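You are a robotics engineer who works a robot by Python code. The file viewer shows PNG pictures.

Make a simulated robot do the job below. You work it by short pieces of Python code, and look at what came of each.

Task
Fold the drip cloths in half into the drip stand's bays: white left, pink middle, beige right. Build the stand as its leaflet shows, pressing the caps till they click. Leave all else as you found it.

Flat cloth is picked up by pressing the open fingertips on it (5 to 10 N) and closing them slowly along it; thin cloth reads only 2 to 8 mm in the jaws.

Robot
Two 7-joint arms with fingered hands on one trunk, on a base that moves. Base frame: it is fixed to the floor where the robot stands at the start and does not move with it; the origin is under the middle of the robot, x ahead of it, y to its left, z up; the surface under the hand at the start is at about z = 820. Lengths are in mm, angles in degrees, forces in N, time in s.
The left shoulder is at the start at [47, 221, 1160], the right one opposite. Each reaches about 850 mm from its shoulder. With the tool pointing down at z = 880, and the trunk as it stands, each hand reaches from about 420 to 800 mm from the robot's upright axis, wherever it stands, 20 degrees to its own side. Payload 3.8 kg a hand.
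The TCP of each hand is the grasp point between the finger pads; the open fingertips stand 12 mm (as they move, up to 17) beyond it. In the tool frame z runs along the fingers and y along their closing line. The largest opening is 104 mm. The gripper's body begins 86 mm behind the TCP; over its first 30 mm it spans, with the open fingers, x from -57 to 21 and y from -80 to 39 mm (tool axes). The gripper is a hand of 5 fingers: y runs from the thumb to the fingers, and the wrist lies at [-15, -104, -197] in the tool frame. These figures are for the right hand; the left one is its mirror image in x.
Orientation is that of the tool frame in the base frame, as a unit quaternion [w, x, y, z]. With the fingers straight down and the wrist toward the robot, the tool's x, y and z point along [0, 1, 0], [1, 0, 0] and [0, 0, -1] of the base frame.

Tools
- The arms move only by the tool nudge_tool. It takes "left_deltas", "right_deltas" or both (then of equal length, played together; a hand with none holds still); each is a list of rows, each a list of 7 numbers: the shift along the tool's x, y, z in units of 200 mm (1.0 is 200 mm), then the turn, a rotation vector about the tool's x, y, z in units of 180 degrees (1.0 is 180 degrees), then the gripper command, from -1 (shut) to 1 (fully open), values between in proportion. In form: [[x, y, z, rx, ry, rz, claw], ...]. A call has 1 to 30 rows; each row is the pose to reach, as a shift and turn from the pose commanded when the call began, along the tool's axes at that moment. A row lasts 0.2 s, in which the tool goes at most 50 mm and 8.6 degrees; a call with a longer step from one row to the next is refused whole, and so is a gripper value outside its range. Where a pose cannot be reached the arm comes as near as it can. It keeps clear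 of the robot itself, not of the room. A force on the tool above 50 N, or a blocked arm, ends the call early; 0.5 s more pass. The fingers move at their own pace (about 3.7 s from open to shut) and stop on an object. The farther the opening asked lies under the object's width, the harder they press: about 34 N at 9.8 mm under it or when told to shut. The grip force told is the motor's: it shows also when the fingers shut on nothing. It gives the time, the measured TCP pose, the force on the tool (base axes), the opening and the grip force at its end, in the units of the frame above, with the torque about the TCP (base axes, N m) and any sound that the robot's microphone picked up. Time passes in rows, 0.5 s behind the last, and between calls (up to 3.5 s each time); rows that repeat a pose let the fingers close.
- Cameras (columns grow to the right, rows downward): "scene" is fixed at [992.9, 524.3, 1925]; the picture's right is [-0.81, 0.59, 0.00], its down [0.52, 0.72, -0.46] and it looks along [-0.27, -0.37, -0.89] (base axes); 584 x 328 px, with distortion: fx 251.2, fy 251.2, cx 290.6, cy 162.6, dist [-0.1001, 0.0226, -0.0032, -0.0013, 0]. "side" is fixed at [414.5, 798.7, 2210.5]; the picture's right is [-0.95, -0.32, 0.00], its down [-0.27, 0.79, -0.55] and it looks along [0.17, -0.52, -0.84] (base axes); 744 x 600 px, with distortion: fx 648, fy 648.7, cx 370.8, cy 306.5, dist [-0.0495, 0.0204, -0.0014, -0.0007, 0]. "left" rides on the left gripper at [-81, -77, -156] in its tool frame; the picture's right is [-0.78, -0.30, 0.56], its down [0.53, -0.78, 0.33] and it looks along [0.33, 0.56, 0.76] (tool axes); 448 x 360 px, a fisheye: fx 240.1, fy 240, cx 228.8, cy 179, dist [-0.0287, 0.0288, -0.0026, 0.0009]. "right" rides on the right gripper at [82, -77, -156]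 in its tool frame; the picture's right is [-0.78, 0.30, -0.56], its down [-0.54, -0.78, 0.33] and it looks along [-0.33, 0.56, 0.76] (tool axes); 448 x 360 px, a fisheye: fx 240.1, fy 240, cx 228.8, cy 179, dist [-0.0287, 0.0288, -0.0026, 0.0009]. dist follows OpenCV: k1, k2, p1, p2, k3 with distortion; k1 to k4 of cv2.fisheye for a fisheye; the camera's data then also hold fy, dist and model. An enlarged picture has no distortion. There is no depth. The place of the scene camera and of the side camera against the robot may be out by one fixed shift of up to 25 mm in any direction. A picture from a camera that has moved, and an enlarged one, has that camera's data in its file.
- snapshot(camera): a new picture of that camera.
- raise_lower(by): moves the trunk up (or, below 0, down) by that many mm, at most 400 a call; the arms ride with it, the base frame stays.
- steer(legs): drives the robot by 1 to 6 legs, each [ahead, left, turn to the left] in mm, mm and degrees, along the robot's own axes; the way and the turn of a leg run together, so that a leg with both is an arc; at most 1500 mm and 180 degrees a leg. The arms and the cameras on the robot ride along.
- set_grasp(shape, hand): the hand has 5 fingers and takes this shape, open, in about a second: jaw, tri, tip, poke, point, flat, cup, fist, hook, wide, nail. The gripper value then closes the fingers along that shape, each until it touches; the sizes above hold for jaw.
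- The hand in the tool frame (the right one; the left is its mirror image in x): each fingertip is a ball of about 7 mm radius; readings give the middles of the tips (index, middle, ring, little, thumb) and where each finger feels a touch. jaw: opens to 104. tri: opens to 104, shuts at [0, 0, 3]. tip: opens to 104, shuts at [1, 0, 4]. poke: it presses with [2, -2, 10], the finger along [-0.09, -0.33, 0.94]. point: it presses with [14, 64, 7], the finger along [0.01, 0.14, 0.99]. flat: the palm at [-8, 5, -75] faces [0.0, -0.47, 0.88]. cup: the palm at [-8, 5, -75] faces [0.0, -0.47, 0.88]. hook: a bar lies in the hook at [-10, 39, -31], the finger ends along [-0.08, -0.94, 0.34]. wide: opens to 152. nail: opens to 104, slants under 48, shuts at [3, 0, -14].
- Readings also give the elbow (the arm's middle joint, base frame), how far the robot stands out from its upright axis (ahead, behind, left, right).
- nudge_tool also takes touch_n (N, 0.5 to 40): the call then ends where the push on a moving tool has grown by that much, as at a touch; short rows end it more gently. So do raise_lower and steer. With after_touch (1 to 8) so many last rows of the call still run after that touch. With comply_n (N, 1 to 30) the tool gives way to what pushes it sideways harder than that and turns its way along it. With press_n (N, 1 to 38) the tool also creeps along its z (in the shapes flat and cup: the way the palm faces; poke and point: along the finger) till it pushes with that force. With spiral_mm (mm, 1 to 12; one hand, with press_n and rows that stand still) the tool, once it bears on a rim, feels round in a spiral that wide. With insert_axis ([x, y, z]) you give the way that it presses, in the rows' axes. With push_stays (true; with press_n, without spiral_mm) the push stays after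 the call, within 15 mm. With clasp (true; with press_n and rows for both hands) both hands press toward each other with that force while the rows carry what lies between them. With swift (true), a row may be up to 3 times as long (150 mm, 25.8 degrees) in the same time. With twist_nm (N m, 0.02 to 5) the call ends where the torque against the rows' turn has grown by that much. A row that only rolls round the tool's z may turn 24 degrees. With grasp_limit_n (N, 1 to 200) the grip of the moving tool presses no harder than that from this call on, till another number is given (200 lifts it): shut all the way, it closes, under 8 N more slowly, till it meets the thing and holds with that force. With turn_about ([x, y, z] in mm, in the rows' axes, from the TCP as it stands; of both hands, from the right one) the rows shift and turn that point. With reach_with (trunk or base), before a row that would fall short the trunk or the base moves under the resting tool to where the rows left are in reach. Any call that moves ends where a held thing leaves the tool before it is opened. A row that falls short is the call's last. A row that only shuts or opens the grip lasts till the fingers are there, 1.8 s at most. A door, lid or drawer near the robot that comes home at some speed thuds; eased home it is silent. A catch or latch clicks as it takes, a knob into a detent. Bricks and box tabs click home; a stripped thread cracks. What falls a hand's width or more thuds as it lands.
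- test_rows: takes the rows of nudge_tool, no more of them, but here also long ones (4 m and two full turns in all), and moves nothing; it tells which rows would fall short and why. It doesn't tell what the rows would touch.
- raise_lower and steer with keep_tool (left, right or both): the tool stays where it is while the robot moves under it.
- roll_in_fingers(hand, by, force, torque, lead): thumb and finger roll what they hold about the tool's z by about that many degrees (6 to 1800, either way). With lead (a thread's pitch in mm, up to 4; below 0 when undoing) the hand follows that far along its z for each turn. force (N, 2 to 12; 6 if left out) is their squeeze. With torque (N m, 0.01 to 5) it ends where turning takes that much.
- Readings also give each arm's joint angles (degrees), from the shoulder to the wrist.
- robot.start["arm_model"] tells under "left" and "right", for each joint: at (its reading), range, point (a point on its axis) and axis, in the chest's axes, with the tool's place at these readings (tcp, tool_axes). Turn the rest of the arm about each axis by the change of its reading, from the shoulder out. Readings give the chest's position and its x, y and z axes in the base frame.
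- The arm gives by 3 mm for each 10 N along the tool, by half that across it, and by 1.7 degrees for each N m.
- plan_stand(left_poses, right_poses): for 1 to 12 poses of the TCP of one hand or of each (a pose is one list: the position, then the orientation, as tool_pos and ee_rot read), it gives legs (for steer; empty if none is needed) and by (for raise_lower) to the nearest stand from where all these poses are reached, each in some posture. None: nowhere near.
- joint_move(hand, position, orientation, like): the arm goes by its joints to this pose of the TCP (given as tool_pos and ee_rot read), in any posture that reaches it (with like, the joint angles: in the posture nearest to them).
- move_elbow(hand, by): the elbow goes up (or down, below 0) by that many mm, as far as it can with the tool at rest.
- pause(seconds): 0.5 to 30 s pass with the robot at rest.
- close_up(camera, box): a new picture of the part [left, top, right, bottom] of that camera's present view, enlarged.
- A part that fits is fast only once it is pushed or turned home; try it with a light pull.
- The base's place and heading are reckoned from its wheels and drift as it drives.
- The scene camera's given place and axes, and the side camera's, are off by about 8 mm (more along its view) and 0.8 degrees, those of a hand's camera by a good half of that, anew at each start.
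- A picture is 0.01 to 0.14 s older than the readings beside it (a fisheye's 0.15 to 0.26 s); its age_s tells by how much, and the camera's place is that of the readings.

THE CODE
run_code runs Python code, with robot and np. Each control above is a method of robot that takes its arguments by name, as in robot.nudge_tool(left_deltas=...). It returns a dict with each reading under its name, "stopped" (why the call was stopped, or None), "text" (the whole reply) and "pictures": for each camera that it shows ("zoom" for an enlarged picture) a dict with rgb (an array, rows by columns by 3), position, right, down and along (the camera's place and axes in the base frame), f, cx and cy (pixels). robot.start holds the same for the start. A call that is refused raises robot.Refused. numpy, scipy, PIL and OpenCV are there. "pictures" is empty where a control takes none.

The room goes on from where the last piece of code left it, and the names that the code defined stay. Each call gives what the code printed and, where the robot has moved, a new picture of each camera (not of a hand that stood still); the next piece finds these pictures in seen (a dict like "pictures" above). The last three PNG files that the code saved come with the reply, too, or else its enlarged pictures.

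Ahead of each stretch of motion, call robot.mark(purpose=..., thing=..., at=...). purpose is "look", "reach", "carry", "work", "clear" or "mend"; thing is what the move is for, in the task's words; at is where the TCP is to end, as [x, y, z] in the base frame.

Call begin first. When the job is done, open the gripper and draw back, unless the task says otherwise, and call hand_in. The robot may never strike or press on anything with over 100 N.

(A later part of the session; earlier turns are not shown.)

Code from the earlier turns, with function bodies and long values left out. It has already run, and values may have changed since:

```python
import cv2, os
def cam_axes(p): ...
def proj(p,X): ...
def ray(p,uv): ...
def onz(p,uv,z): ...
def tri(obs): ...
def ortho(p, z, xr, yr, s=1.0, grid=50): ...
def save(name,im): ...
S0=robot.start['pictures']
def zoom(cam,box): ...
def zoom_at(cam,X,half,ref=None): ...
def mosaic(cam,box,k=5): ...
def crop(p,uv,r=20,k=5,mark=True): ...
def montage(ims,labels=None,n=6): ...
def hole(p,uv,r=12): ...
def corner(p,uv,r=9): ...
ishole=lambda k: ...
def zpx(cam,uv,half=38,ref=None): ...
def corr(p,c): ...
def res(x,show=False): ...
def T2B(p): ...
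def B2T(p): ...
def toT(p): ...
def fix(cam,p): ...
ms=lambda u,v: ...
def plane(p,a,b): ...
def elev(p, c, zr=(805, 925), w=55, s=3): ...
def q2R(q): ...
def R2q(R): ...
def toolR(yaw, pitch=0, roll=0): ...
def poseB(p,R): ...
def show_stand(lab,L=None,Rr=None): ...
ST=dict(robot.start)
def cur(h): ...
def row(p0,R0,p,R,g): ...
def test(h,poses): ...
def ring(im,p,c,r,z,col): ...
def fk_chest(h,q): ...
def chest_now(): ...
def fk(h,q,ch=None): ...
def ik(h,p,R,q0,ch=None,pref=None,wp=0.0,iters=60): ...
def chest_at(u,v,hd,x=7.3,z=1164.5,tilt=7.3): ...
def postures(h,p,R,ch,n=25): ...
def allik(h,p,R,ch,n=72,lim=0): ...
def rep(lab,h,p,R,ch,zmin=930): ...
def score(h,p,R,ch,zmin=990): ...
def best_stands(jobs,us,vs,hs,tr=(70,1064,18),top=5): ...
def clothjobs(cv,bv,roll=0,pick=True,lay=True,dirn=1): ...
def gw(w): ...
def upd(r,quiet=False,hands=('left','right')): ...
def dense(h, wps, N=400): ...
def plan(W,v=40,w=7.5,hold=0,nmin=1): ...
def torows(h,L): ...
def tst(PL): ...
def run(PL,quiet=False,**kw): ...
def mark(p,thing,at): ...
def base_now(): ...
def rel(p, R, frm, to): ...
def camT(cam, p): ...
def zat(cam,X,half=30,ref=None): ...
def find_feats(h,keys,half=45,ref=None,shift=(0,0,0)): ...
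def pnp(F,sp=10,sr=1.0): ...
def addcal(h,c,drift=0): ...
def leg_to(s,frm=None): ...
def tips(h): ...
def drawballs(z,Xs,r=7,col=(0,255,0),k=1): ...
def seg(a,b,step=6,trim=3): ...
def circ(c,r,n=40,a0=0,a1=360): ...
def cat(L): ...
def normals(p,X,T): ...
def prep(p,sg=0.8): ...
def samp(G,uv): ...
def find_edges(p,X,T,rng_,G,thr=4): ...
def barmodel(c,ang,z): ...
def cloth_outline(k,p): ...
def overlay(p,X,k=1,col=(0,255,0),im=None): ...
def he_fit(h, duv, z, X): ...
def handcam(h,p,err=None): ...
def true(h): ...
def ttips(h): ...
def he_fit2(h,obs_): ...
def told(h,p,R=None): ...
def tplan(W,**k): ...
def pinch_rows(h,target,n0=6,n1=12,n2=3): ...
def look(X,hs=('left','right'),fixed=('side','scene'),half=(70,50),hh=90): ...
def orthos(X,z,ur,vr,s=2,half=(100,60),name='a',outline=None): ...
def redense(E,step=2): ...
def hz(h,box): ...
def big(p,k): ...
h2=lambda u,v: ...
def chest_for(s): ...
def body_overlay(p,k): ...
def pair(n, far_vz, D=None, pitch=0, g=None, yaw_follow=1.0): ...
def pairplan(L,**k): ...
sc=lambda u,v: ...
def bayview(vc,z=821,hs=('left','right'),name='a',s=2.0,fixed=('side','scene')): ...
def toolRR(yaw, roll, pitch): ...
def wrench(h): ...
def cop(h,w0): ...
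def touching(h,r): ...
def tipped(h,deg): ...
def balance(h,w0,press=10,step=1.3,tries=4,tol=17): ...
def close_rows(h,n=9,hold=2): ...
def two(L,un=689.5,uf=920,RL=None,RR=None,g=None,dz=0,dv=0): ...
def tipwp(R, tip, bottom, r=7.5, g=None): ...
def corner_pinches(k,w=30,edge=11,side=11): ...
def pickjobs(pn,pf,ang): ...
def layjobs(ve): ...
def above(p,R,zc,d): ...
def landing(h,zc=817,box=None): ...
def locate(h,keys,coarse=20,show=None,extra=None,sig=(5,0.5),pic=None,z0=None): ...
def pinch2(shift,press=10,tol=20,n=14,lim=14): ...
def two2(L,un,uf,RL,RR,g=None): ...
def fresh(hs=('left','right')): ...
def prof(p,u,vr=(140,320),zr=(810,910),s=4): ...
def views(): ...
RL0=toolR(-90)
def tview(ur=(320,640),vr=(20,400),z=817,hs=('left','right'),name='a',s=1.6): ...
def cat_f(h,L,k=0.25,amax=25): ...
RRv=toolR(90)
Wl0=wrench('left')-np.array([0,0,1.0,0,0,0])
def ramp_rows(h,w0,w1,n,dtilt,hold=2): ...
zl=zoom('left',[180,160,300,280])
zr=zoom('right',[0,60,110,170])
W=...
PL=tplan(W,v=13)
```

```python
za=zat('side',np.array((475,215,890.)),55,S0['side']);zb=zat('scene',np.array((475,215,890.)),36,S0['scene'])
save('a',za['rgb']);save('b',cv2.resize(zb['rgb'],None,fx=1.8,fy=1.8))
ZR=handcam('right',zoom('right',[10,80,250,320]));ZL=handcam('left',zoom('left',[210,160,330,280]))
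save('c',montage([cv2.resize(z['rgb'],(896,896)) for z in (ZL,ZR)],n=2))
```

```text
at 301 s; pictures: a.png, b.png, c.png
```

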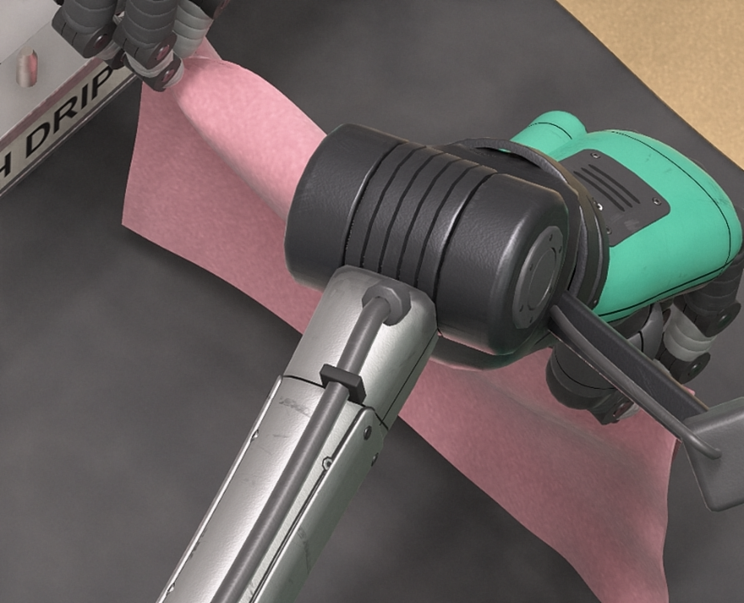

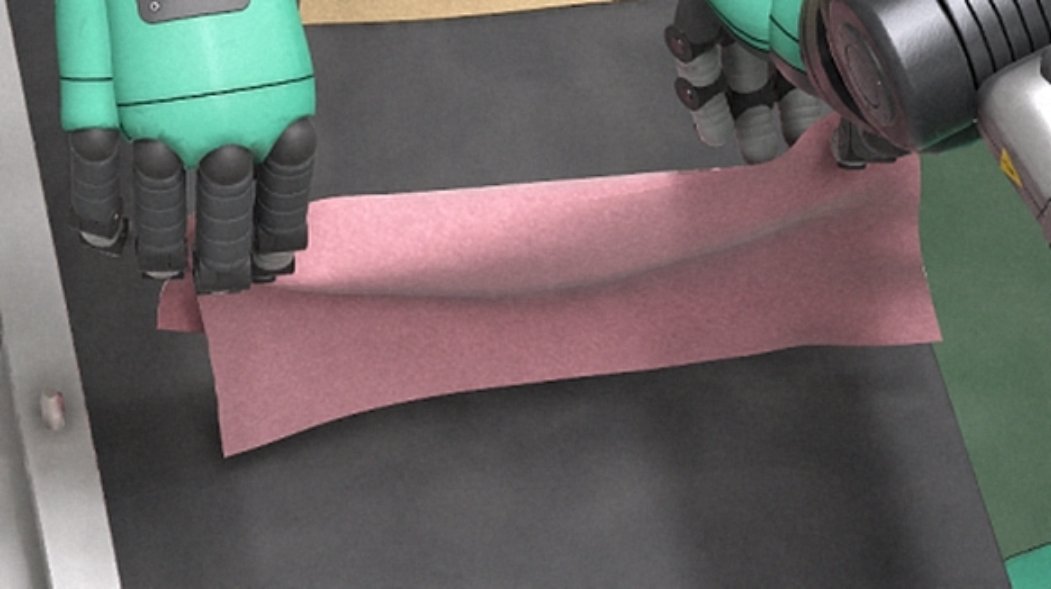

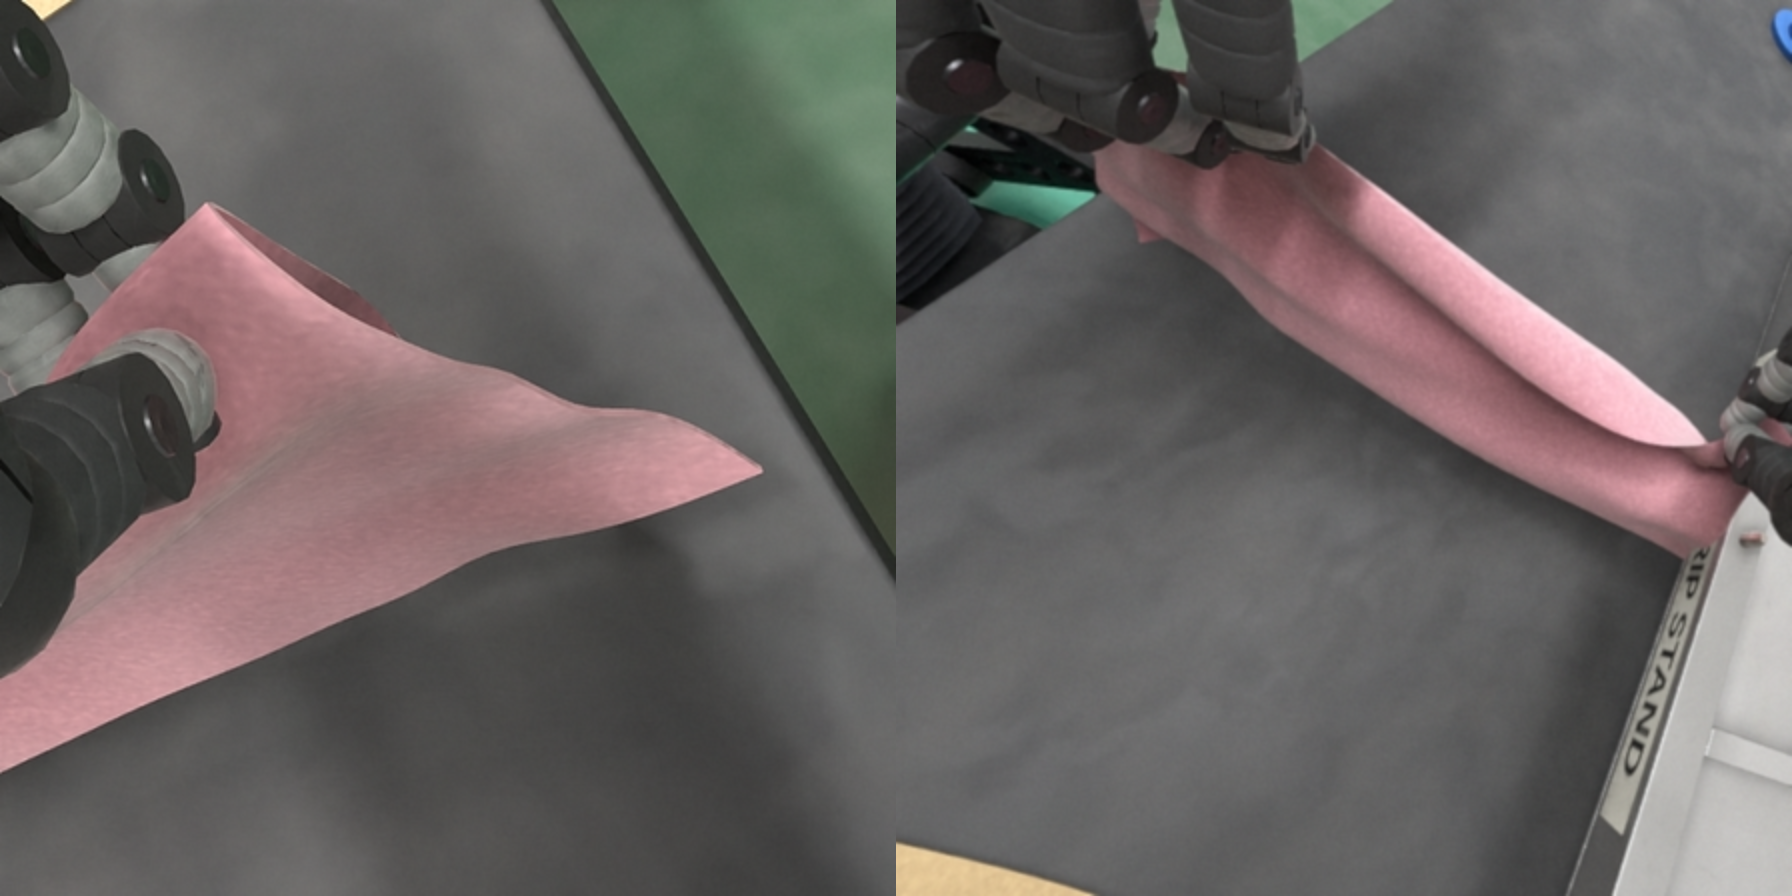

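```python
print('free far',tri([(za,(122,224)),(zb,(224/1.8,457/1.8))]))
print('free near',tri([(ZL,(762/2,469/2)),(zb,(942/1.8,341/1.8))]))
print('free near r',tri([(ZR,(244/2,242/2)),(zb,(942/1.8,341/1.8))]))
print('held far',tri([(ZR,((1685-896)/2,557/2)),(zb,(157/1.8,329/1.8))]))
print('held far2',tri([(ZR,((1708-896)/2,545/2)),(zb,(157/1.8,329/1.8))]))
print(true('left')[0],true('right')[0])
Z2=handcam('right',zoom('right',[170,200,250,280]));Z3=handcam('right',zoom('right',[10,100,90,180]));z4=zat('scene',np.array((600,205,880.)),14,S0['scene'])
save('c',montage([cv2.resize(z['rgb'],(896,896)) for z in (Z3,Z2)],n=2));save('b',z4['rgb'])
```

```text
free far (array([585.2, 222.6, 829.3]), [np.float64(0.11863510552829519), np.float64(0.11863510552815815)])
free near (array([326., 236., 849.]), [np.float64(0.9644578233839409), np.float64(0.9644578233839517)])
free near r (array([326.9, 218.6, 810.5]), [np.float64(13.770343279640374), np.float64(13.770343279640331)])
held far (array([605.1, 189.1, 870.3]), [np.float64(3.5027670161414037), np.float64(3.5027670161414783)])
held far2 (array([607. , 196.3, 882.5]), [np.float64(4.863219318373111), np.float64(4.863219318373235)])
[375.6 222.5 955.5] [576.2 209.7 953.4]
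at 301 s; pictures: c.png, b.png
```

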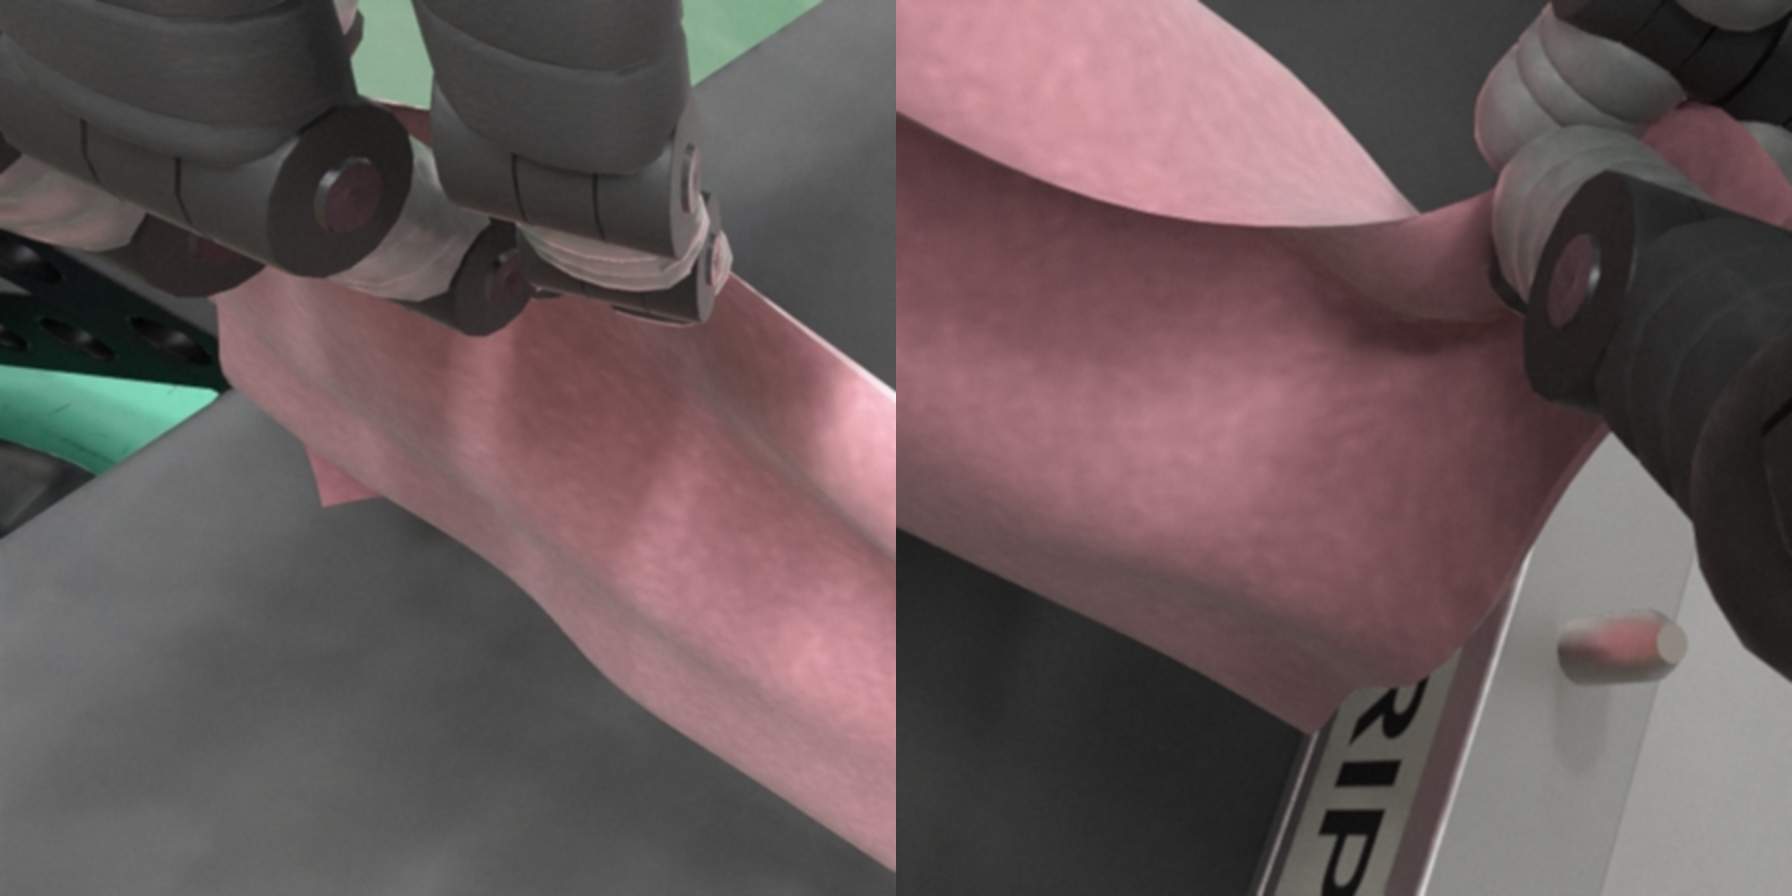

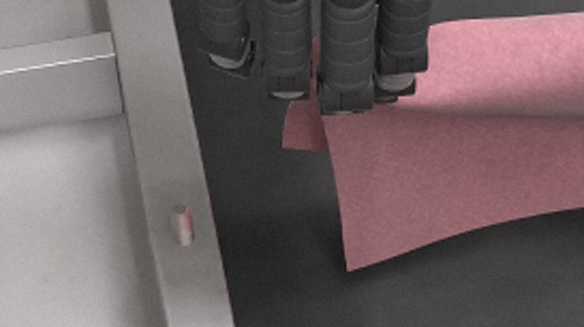

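```python
mark('carry','pink drip cloth',(908,285,1015))
RR15=toolR(90,0,-15)
W={'left':[((400,224,990),RL0,None),((524,262,997),RL0,None)],'right':[((600,212,1006),toolR(90,0,-4),None),((724,250,1015),RR15,None)]}
PL=tplan(W,v=22)
if tst(PL):
    r=run(PL,quiet=True)
    r=upd(robot.steer(legs=[leg_to((182,280,12.3))]));fresh()
    save('a',montage([locate('left',['tray','table','b'],12),locate('right',['tray','table','leaf'],12)],n=2))
    za=zat('side',np.array((805,275,930.)),58,S0['side']);zb=zat('scene',np.array((805,275,930.)),38,S0['scene'])
    save('b',za['rgb']);save('c',cv2.resize(zb['rgb'],None,fx=1.8,fy=1.8))
```

```text
test 10 rows: every row is in reach
t 307.2 stopped None base [181.4 281.7] 12.2
  left [ 707.3  295.6 1000.3] yaw -89.2 z [0.004, 0.001, -1.0] F [1.1 0.3 0.5] w 6.3 gf 24.8 q [118, 14, -82, 73, 123, -76, -42] el [ 486.  616. 1115.]
  right [ 907.4  290.6 1016.2] yaw 91.2 z [0.26, 0.01, -0.965] F [-1.4 -0.1  0.3] w 3.6 gf 24.5 q [118, 27, -83, 48, 114, -75, -62] el [ 596.   35. 1113.]
left err [ -2.3 -14.   -1.5] [0.0, 0.08, -0.51] pts 491 / 530 med px 0.18 true [705.  281.6 998.8]
right err [ -1.7 -21.4  -0.9] [-0.11, 0.1, -1.31] pts 326 / 500 med px 0.24 true [ 905.7  269.2 1015.3]
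at 309 s; pictures: scene, right, left, side, a.png, b.png, c.png
```

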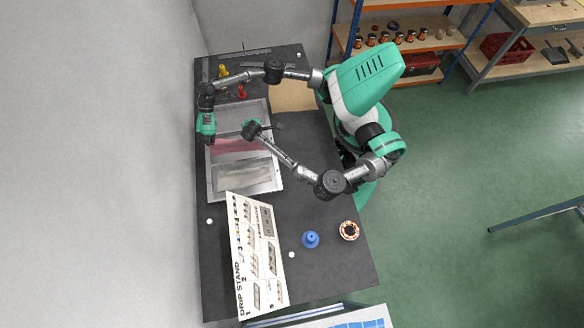

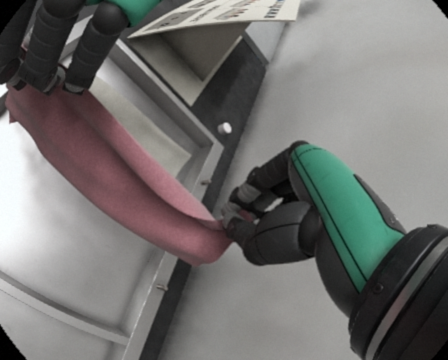

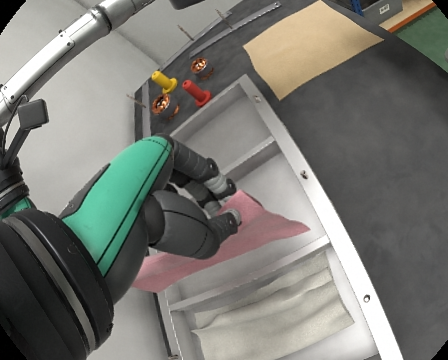

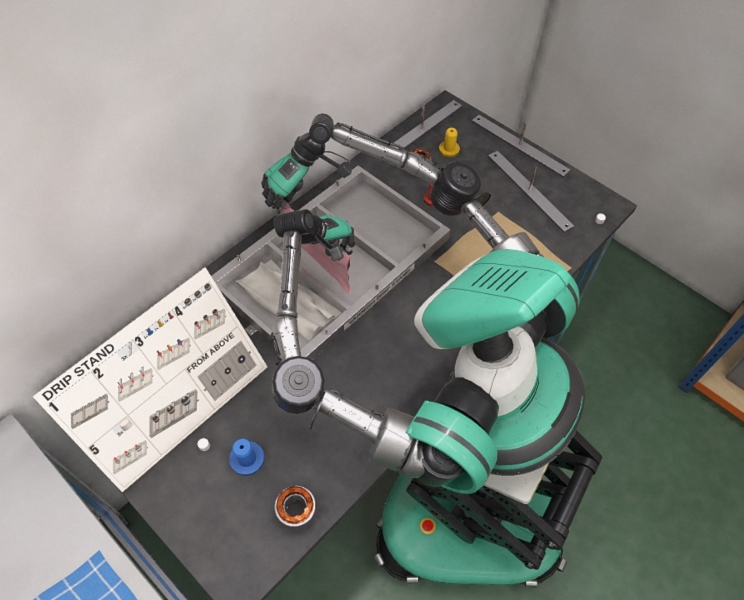

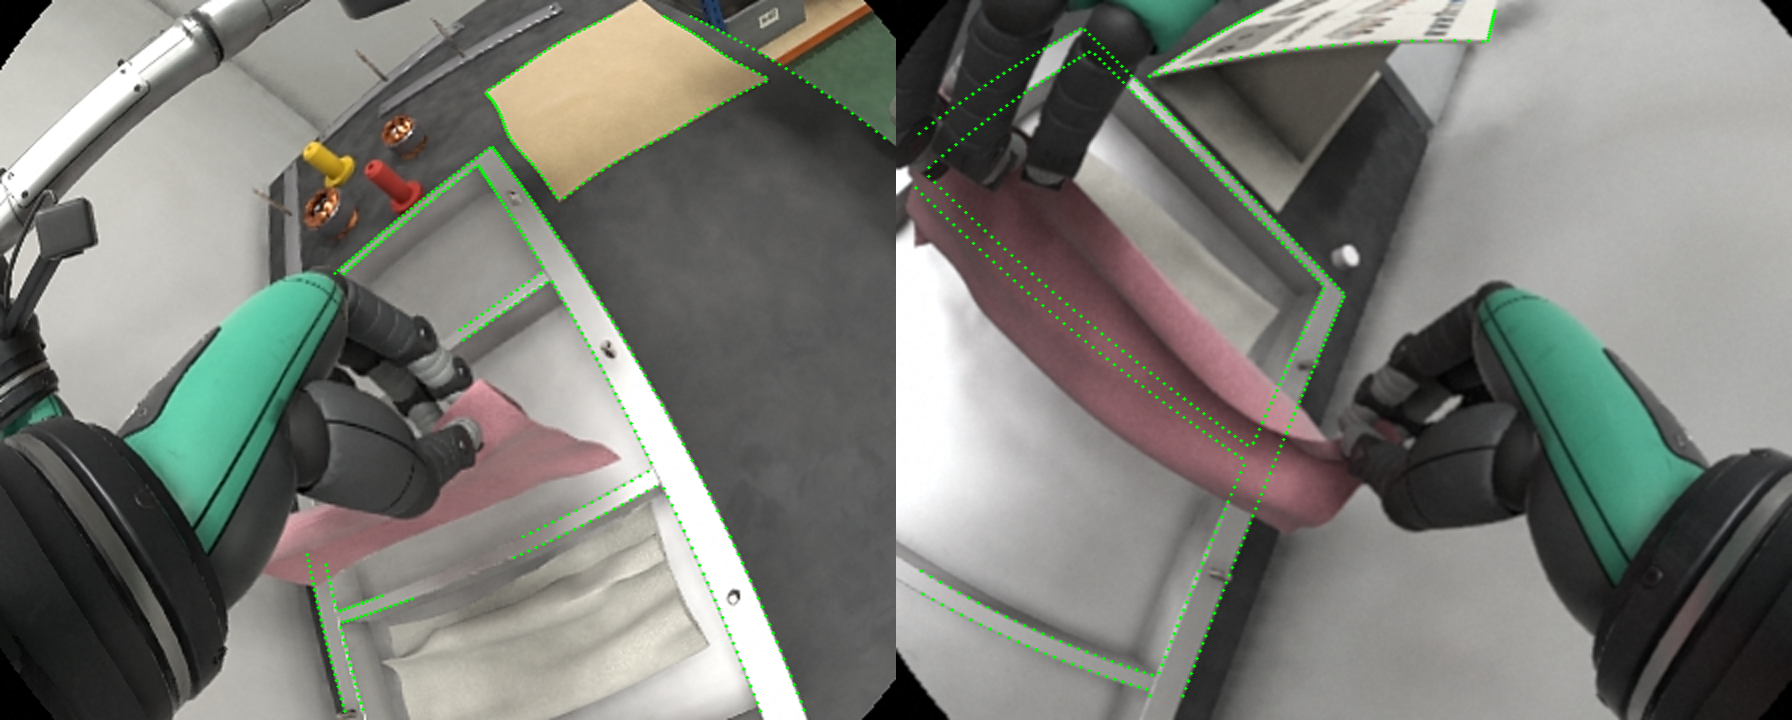

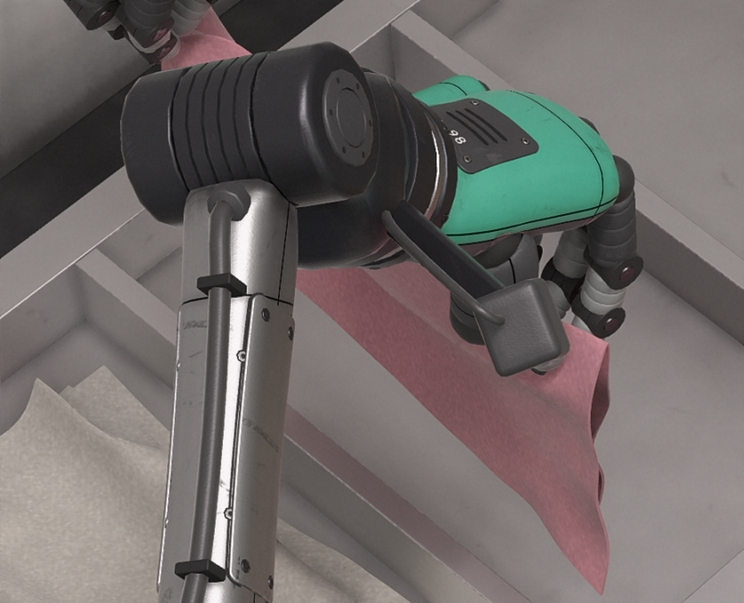

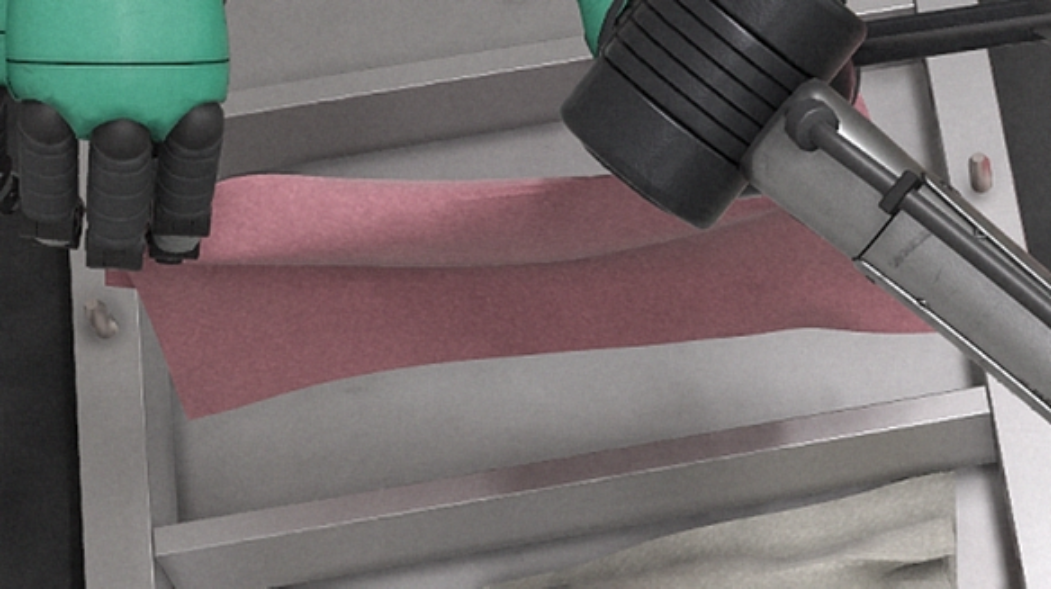

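```python
def tri_curve(pa,A,pb,B):
    A=np.array(A,float);t=np.r_[0,np.cumsum(np.linalg.norm(np.diff(A,axis=0),axis=1))];tt=np.linspace(0,t[-1],120);Ad=np.c_[np.interp(tt,t,A[:,0]),np.interp(tt,t,A[:,1])]
    for b in B:
        best=min((tri([(pa,a),(pb,b)]) for a in Ad),key=lambda r:r[1][0]);print(np.round(best[0]),round(best[1][0],1))
tri_curve(za,[(602,596),(565,553),(530,505),(480,465),(420,405),(360,340),(300,275)],zb,np.array([(450,362),(600,349),(750,333),(810,327),(900,332)])/1.8)
ZL=handcam('left',zoom('left',[210,160,330,280]));ZL2=handcam('left',zoom('left',[110,220,210,320]));ZR=handcam('right',zoom('right',[170,200,250,280]));z5=zat('side',np.array((680,280,945.)),20,S0['side'])
save('c',montage([cv2.resize(z['rgb'],(896,896)) for z in (ZL,ZR)],n=2));save('b',z5['rgb'])
print('near',tri([(za,(602,596)),(handcam('left',seen['left']),(619/2,461/2))]))
print('far',tri([(zb,(191/1.8,419/1.8)),(handcam('right',seen['right']),((1290-896)/2,532/2))]))
```

```text
[841. 262. 875.] 0.1
[787. 276. 889.] 0.1
[734. 285. 898.] 0.0
[713. 280. 886.] 0.2
[683. 286. 883.] 0.1
near (array([669.3, 288.1, 878.8]), [np.float64(1.0467927355731224), np.float64(1.0467927355732496)])
far (array([947.3, 264.8, 903.6]), [np.float64(26.41260712423858), np.float64(26.412607124238704)])
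at 309 s; pictures: c.png, b.png
```

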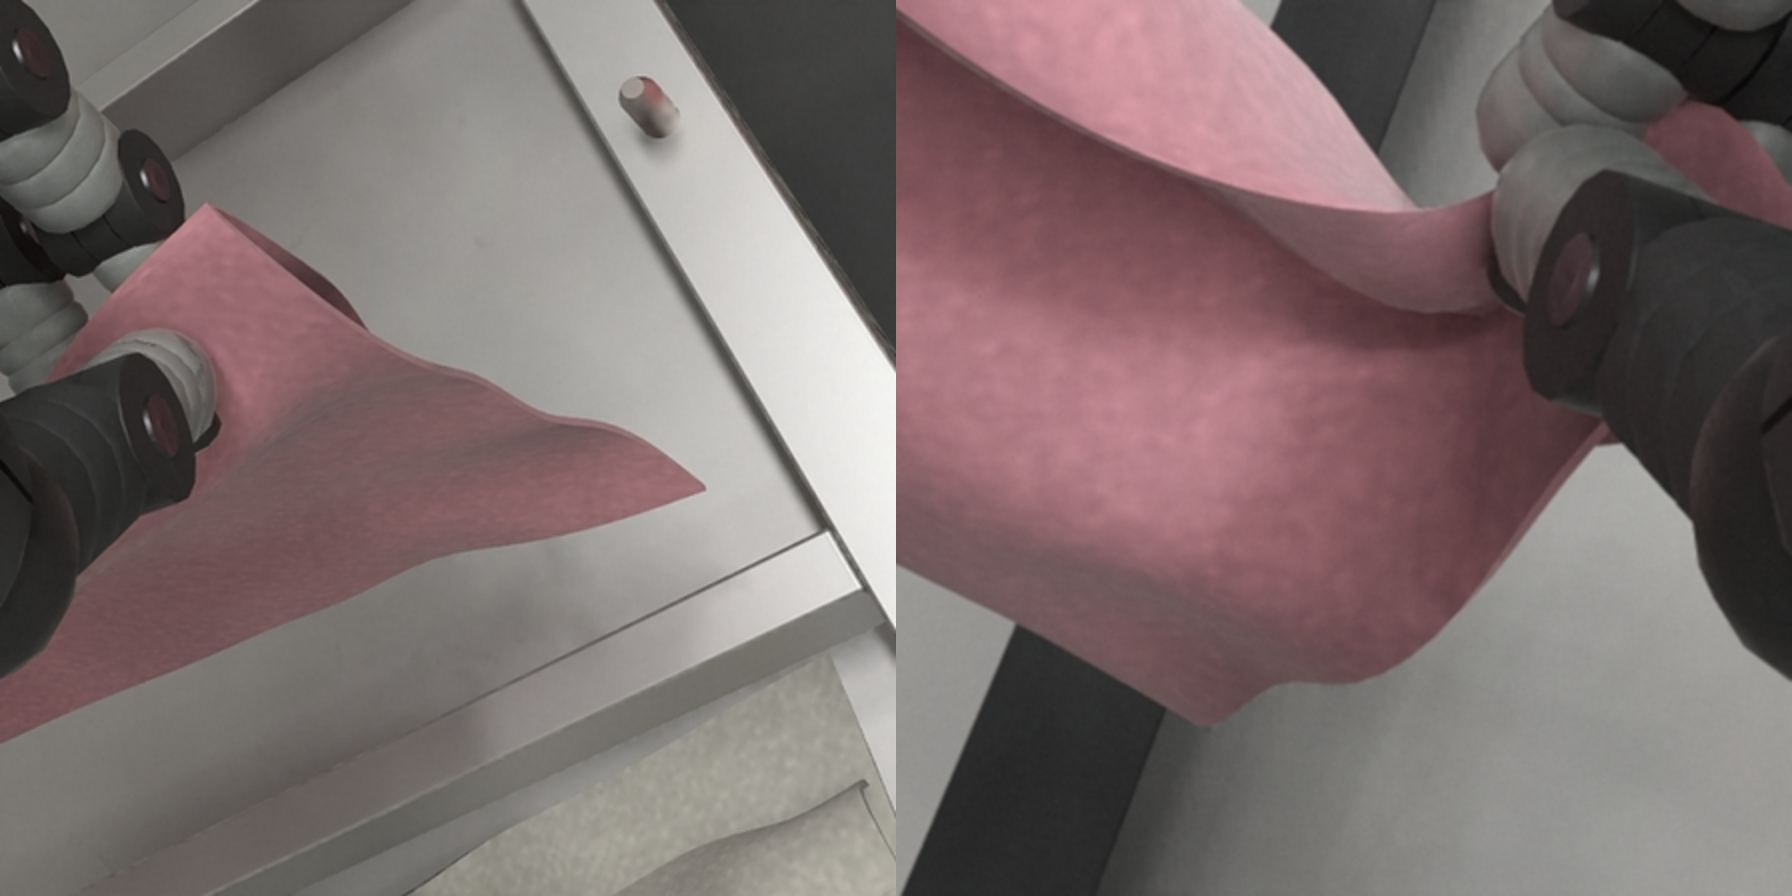

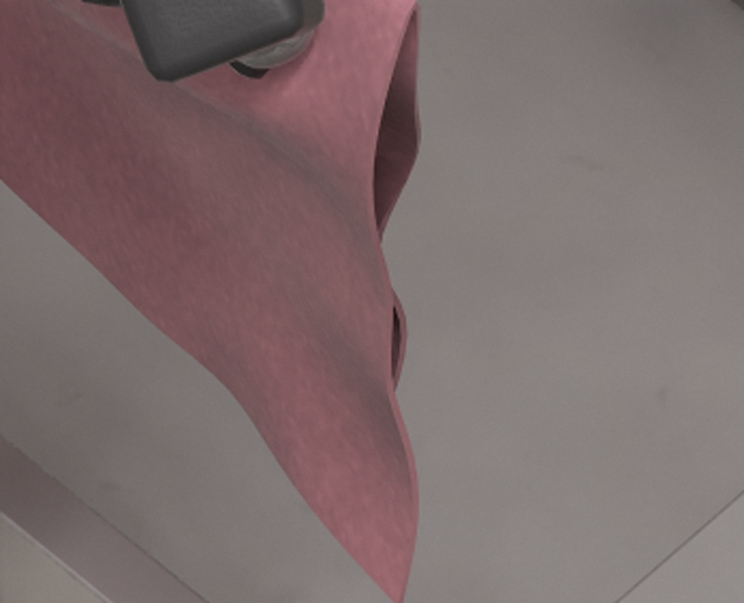

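```python
print('held far',tri([(zb,(105/1.8,286/1.8)),(ZR,((1210-896)/2,725/2))]))
print('held far b',tri([(zb,(105/1.8,286/1.8)),(ZR,((1350-896)/2,682/2))]))
print('free far',tri([(zb,(191/1.8,419/1.8)),(ZR,((1210-896)/2,725/2))]))
save('c',montage([cv2.resize(ZL2['rgb'],(896,896)),cv2.resize(zat('scene',np.array((930,270,930.)),14,S0['scene'])['rgb'],(1168,654))],n=2))
ZR3=handcam('right',zoom('right',[0,70,80,150]));save('b',cv2.resize(ZR3['rgb'],(896,896)))
print(proj(ZR3,np.array([[669.3,288.1,878.8]]))*2)
```

```text
held far (array([945.5, 245.8, 937.4]), [np.float64(3.4703976911177015), np.float64(3.470397691117456)])
held far b (array([944.2, 253.4, 953.1]), [np.float64(6.848669823680811), np.float64(6.848669823680533)])
free far (array([947.9, 263.6, 902.3]), [np.float64(26.84473385758256), np.float64(26.844733857582582)])
[[187.8 351.7]]
at 309 s; pictures: b.png
```

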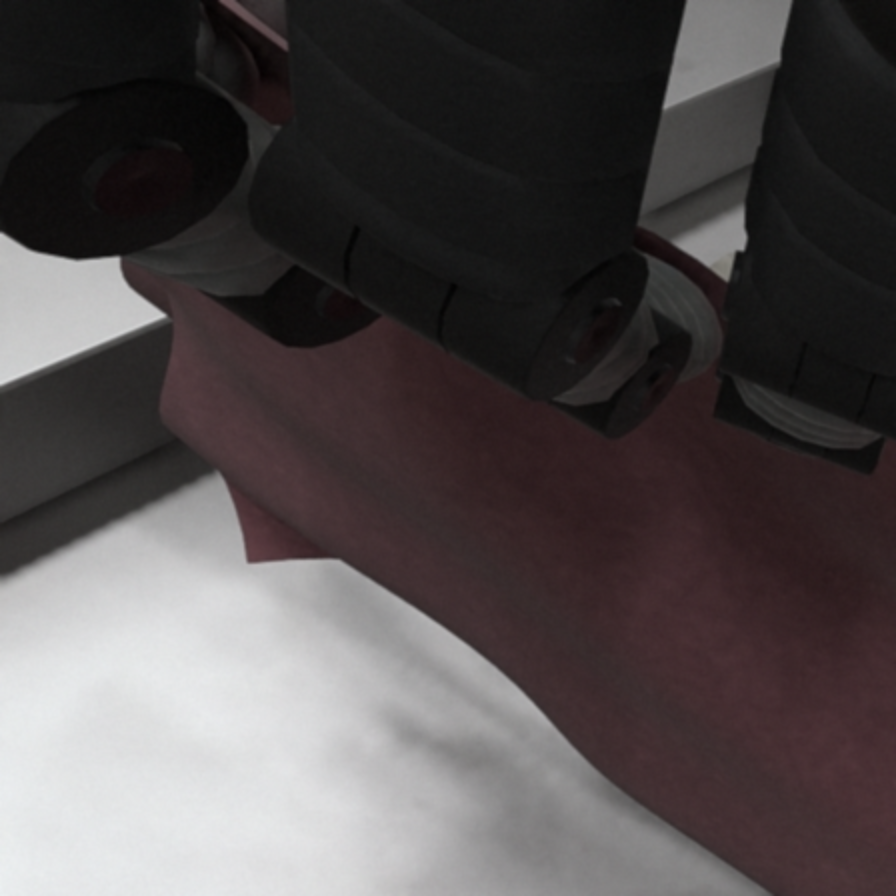

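```python
def along(p,uv,zs):
    d=ray(p,uv)[0];c=np.asarray(p['position']);return [np.round(c+d*(z-c[2])/d[2]).tolist() for z in zs]
print('near corner',along(ZR3,(248/2,562/2),(940,920,900,890,880,870)))
print('near bulge',along(ZR3,(160/2,415/2),(960,950,940,930,920,900)))
print('side loop',along(z5,(405,335),(960,950,940,930,920,900)))
print('far corner',along(ZR,((1210-896)/2,725/2),(940,920,900,890,880)))
print('far bulge',along(ZR,((1380-896)/2,675/2),(970,960,950,940,920)))
print('scene far',along(zb,(105/1.8,286/1.8),(950,940,920,900,890)))
print('scene free far',along(zb,(191/1.8,419/1.8),(900,890,880)))
print(tri([(z5,(405,335)),(ZR3,(80,207))]))
```

```text
near corner [[715.0, 248.0, 940.0], [708.0, 253.0, 920.0], [702.0, 259.0, 900.0], [699.0, 261.0, 890.0], [696.0, 264.0, 880.0], [693.0, 267.0, 870.0]]
near bulge [[707.0, 251.0, 960.0], [703.0, 254.0, 950.0], [699.0, 257.0, 940.0], [695.0, 261.0, 930.0], [691.0, 264.0, 920.0], [683.0, 270.0, 900.0]]
side loop [[664.0, 288.0, 960.0], [670.0, 283.0, 950.0], [675.0, 278.0, 940.0], [680.0, 273.0, 930.0], [685.0, 269.0, 920.0], [695.0, 259.0, 900.0]]
far corner [[947.0, 244.0, 940.0], [964.0, 249.0, 920.0], [980.0, 254.0, 900.0], [988.0, 257.0, 890.0], [996.0, 259.0, 880.0]]
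far bulge [[940.0, 248.0, 970.0], [950.0, 251.0, 960.0], [959.0, 254.0, 950.0], [968.0, 258.0, 940.0], [986.0, 264.0, 920.0]]
scene far [[939.0, 257.0, 950.0], [942.0, 250.0, 940.0], [947.0, 237.0, 920.0], [952.0, 224.0, 900.0], [955.0, 217.0, 890.0]]
scene free far [[926.0, 283.0, 900.0], [928.0, 277.0, 890.0], [931.0, 271.0, 880.0]]
(array([688.2, 265.7, 913.7]), [np.float64(0.32952185211020313), np.float64(0.3295218521101627)])
at 309 s; pictures: none, as the robot has not moved
```

```python
def pair(L,un,uf,RL,RR,dl=7,dr=-8):
    # rows: (plane v near, z near, plane v far, z far[, du])
    return {'left':[((un+(x[4] if len(x)>4 else 0),x[0]+dl,x[1]),RL,None) for x in L],'right':[((uf+(x[4] if len(x)>4 else 0),x[2]+dr,x[3]),RR,None) for x in L]}
mark('work','pink drip cloth',(912,192,958))
W=pair([(170,1000,175,1008),(75,985,85,985),(62,948,74,945),(100,934,105,919),(150,933,152,917),(192,937,195,925),(200,962,202,958)],713,912,RL0,RR15)
PL=tplan(W,v=18)
def hangview(vc=190,zc=900):
    fresh();za=zat('side',np.array((805,vc,zc)),58,S0['side']);zb=zat('scene',np.array((805,vc,zc)),38,S0['scene'])
    save('a',za['rgb']);save('b',cv2.resize(zb['rgb'],None,fx=1.8,fy=1.8))
    ZR=handcam('right',zoom('right',[0,60,250,310]));ZL=handcam('left',zoom('left',[200,140,340,280]))
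    save('c',montage([cv2.resize(z['rgb'],(896,896)) for z in (ZL,ZR)],n=2));return za,zb,ZL,ZR
if tst(PL):
    r=run(PL);za,zb,ZL,ZR=hangview()
```

```text
test 25 rows: left hand would fall short: row 12, 13, 14, 15 (row 12: joint 2 at its end (1 is at the shoulder); short by 5.0 mm and 0.0 degrees; another posture of the arm reaches the last pose; with reach_with the robot looks for a place from which the rows are in reach)
at 309 s; pictures: scene, side
```

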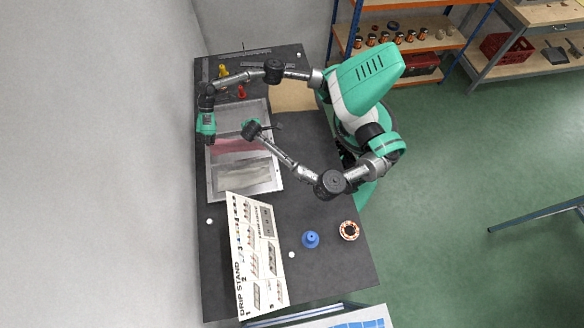

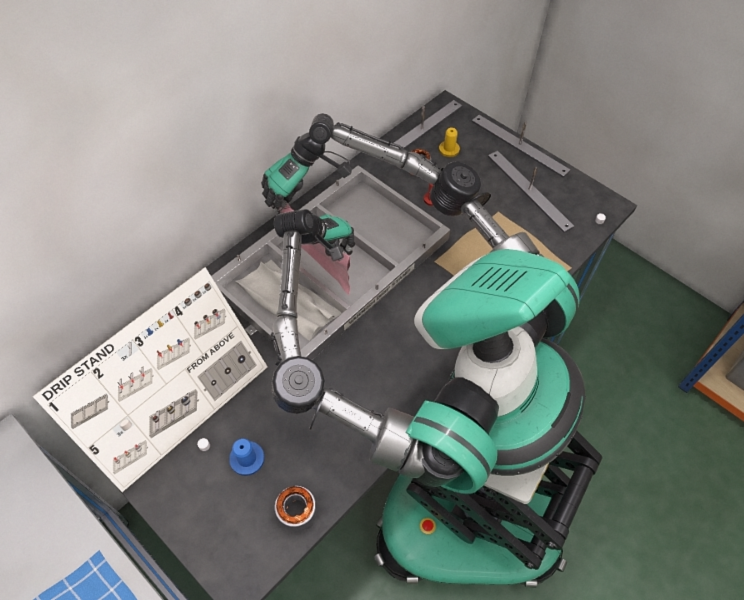

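```python
W=pair([(180,1000,183,1008),(96,982,98,982),(86,948,88,944),(110,934,113,919),(150,933,152,917),(192,937,195,925),(200,962,202,958)],713,912,RL0,RR15)
PL=tplan(W,v=18)
if tst(PL):
    r=run(PL);za,zb,ZL,ZR=hangview()
```

```text
test 23 rows: every row is in reach
t 313.7 stopped None base [181.3 281.8] 12.2
  left [715.2 221.1 963.9] yaw -89.8 z [0.0, 0.0, -1.0] F [0.6 0.2 0.6] w 6.3 gf 25.3 q [117, 2, -87, 65, 123, -70, -42] el [ 502.  558. 1109.]
  right [913.5 215.2 958.7] yaw 91.3 z [0.26, 0.004, -0.966] F [-0.7 -0.4  0.5] w 3.6 gf 25.8 q [111, 38, -81, 56, 113, -74, -67] el [ 586.  -21. 1080.]
at 316 s; pictures: scene, right, left, side, a.png, b.png, c.png
```

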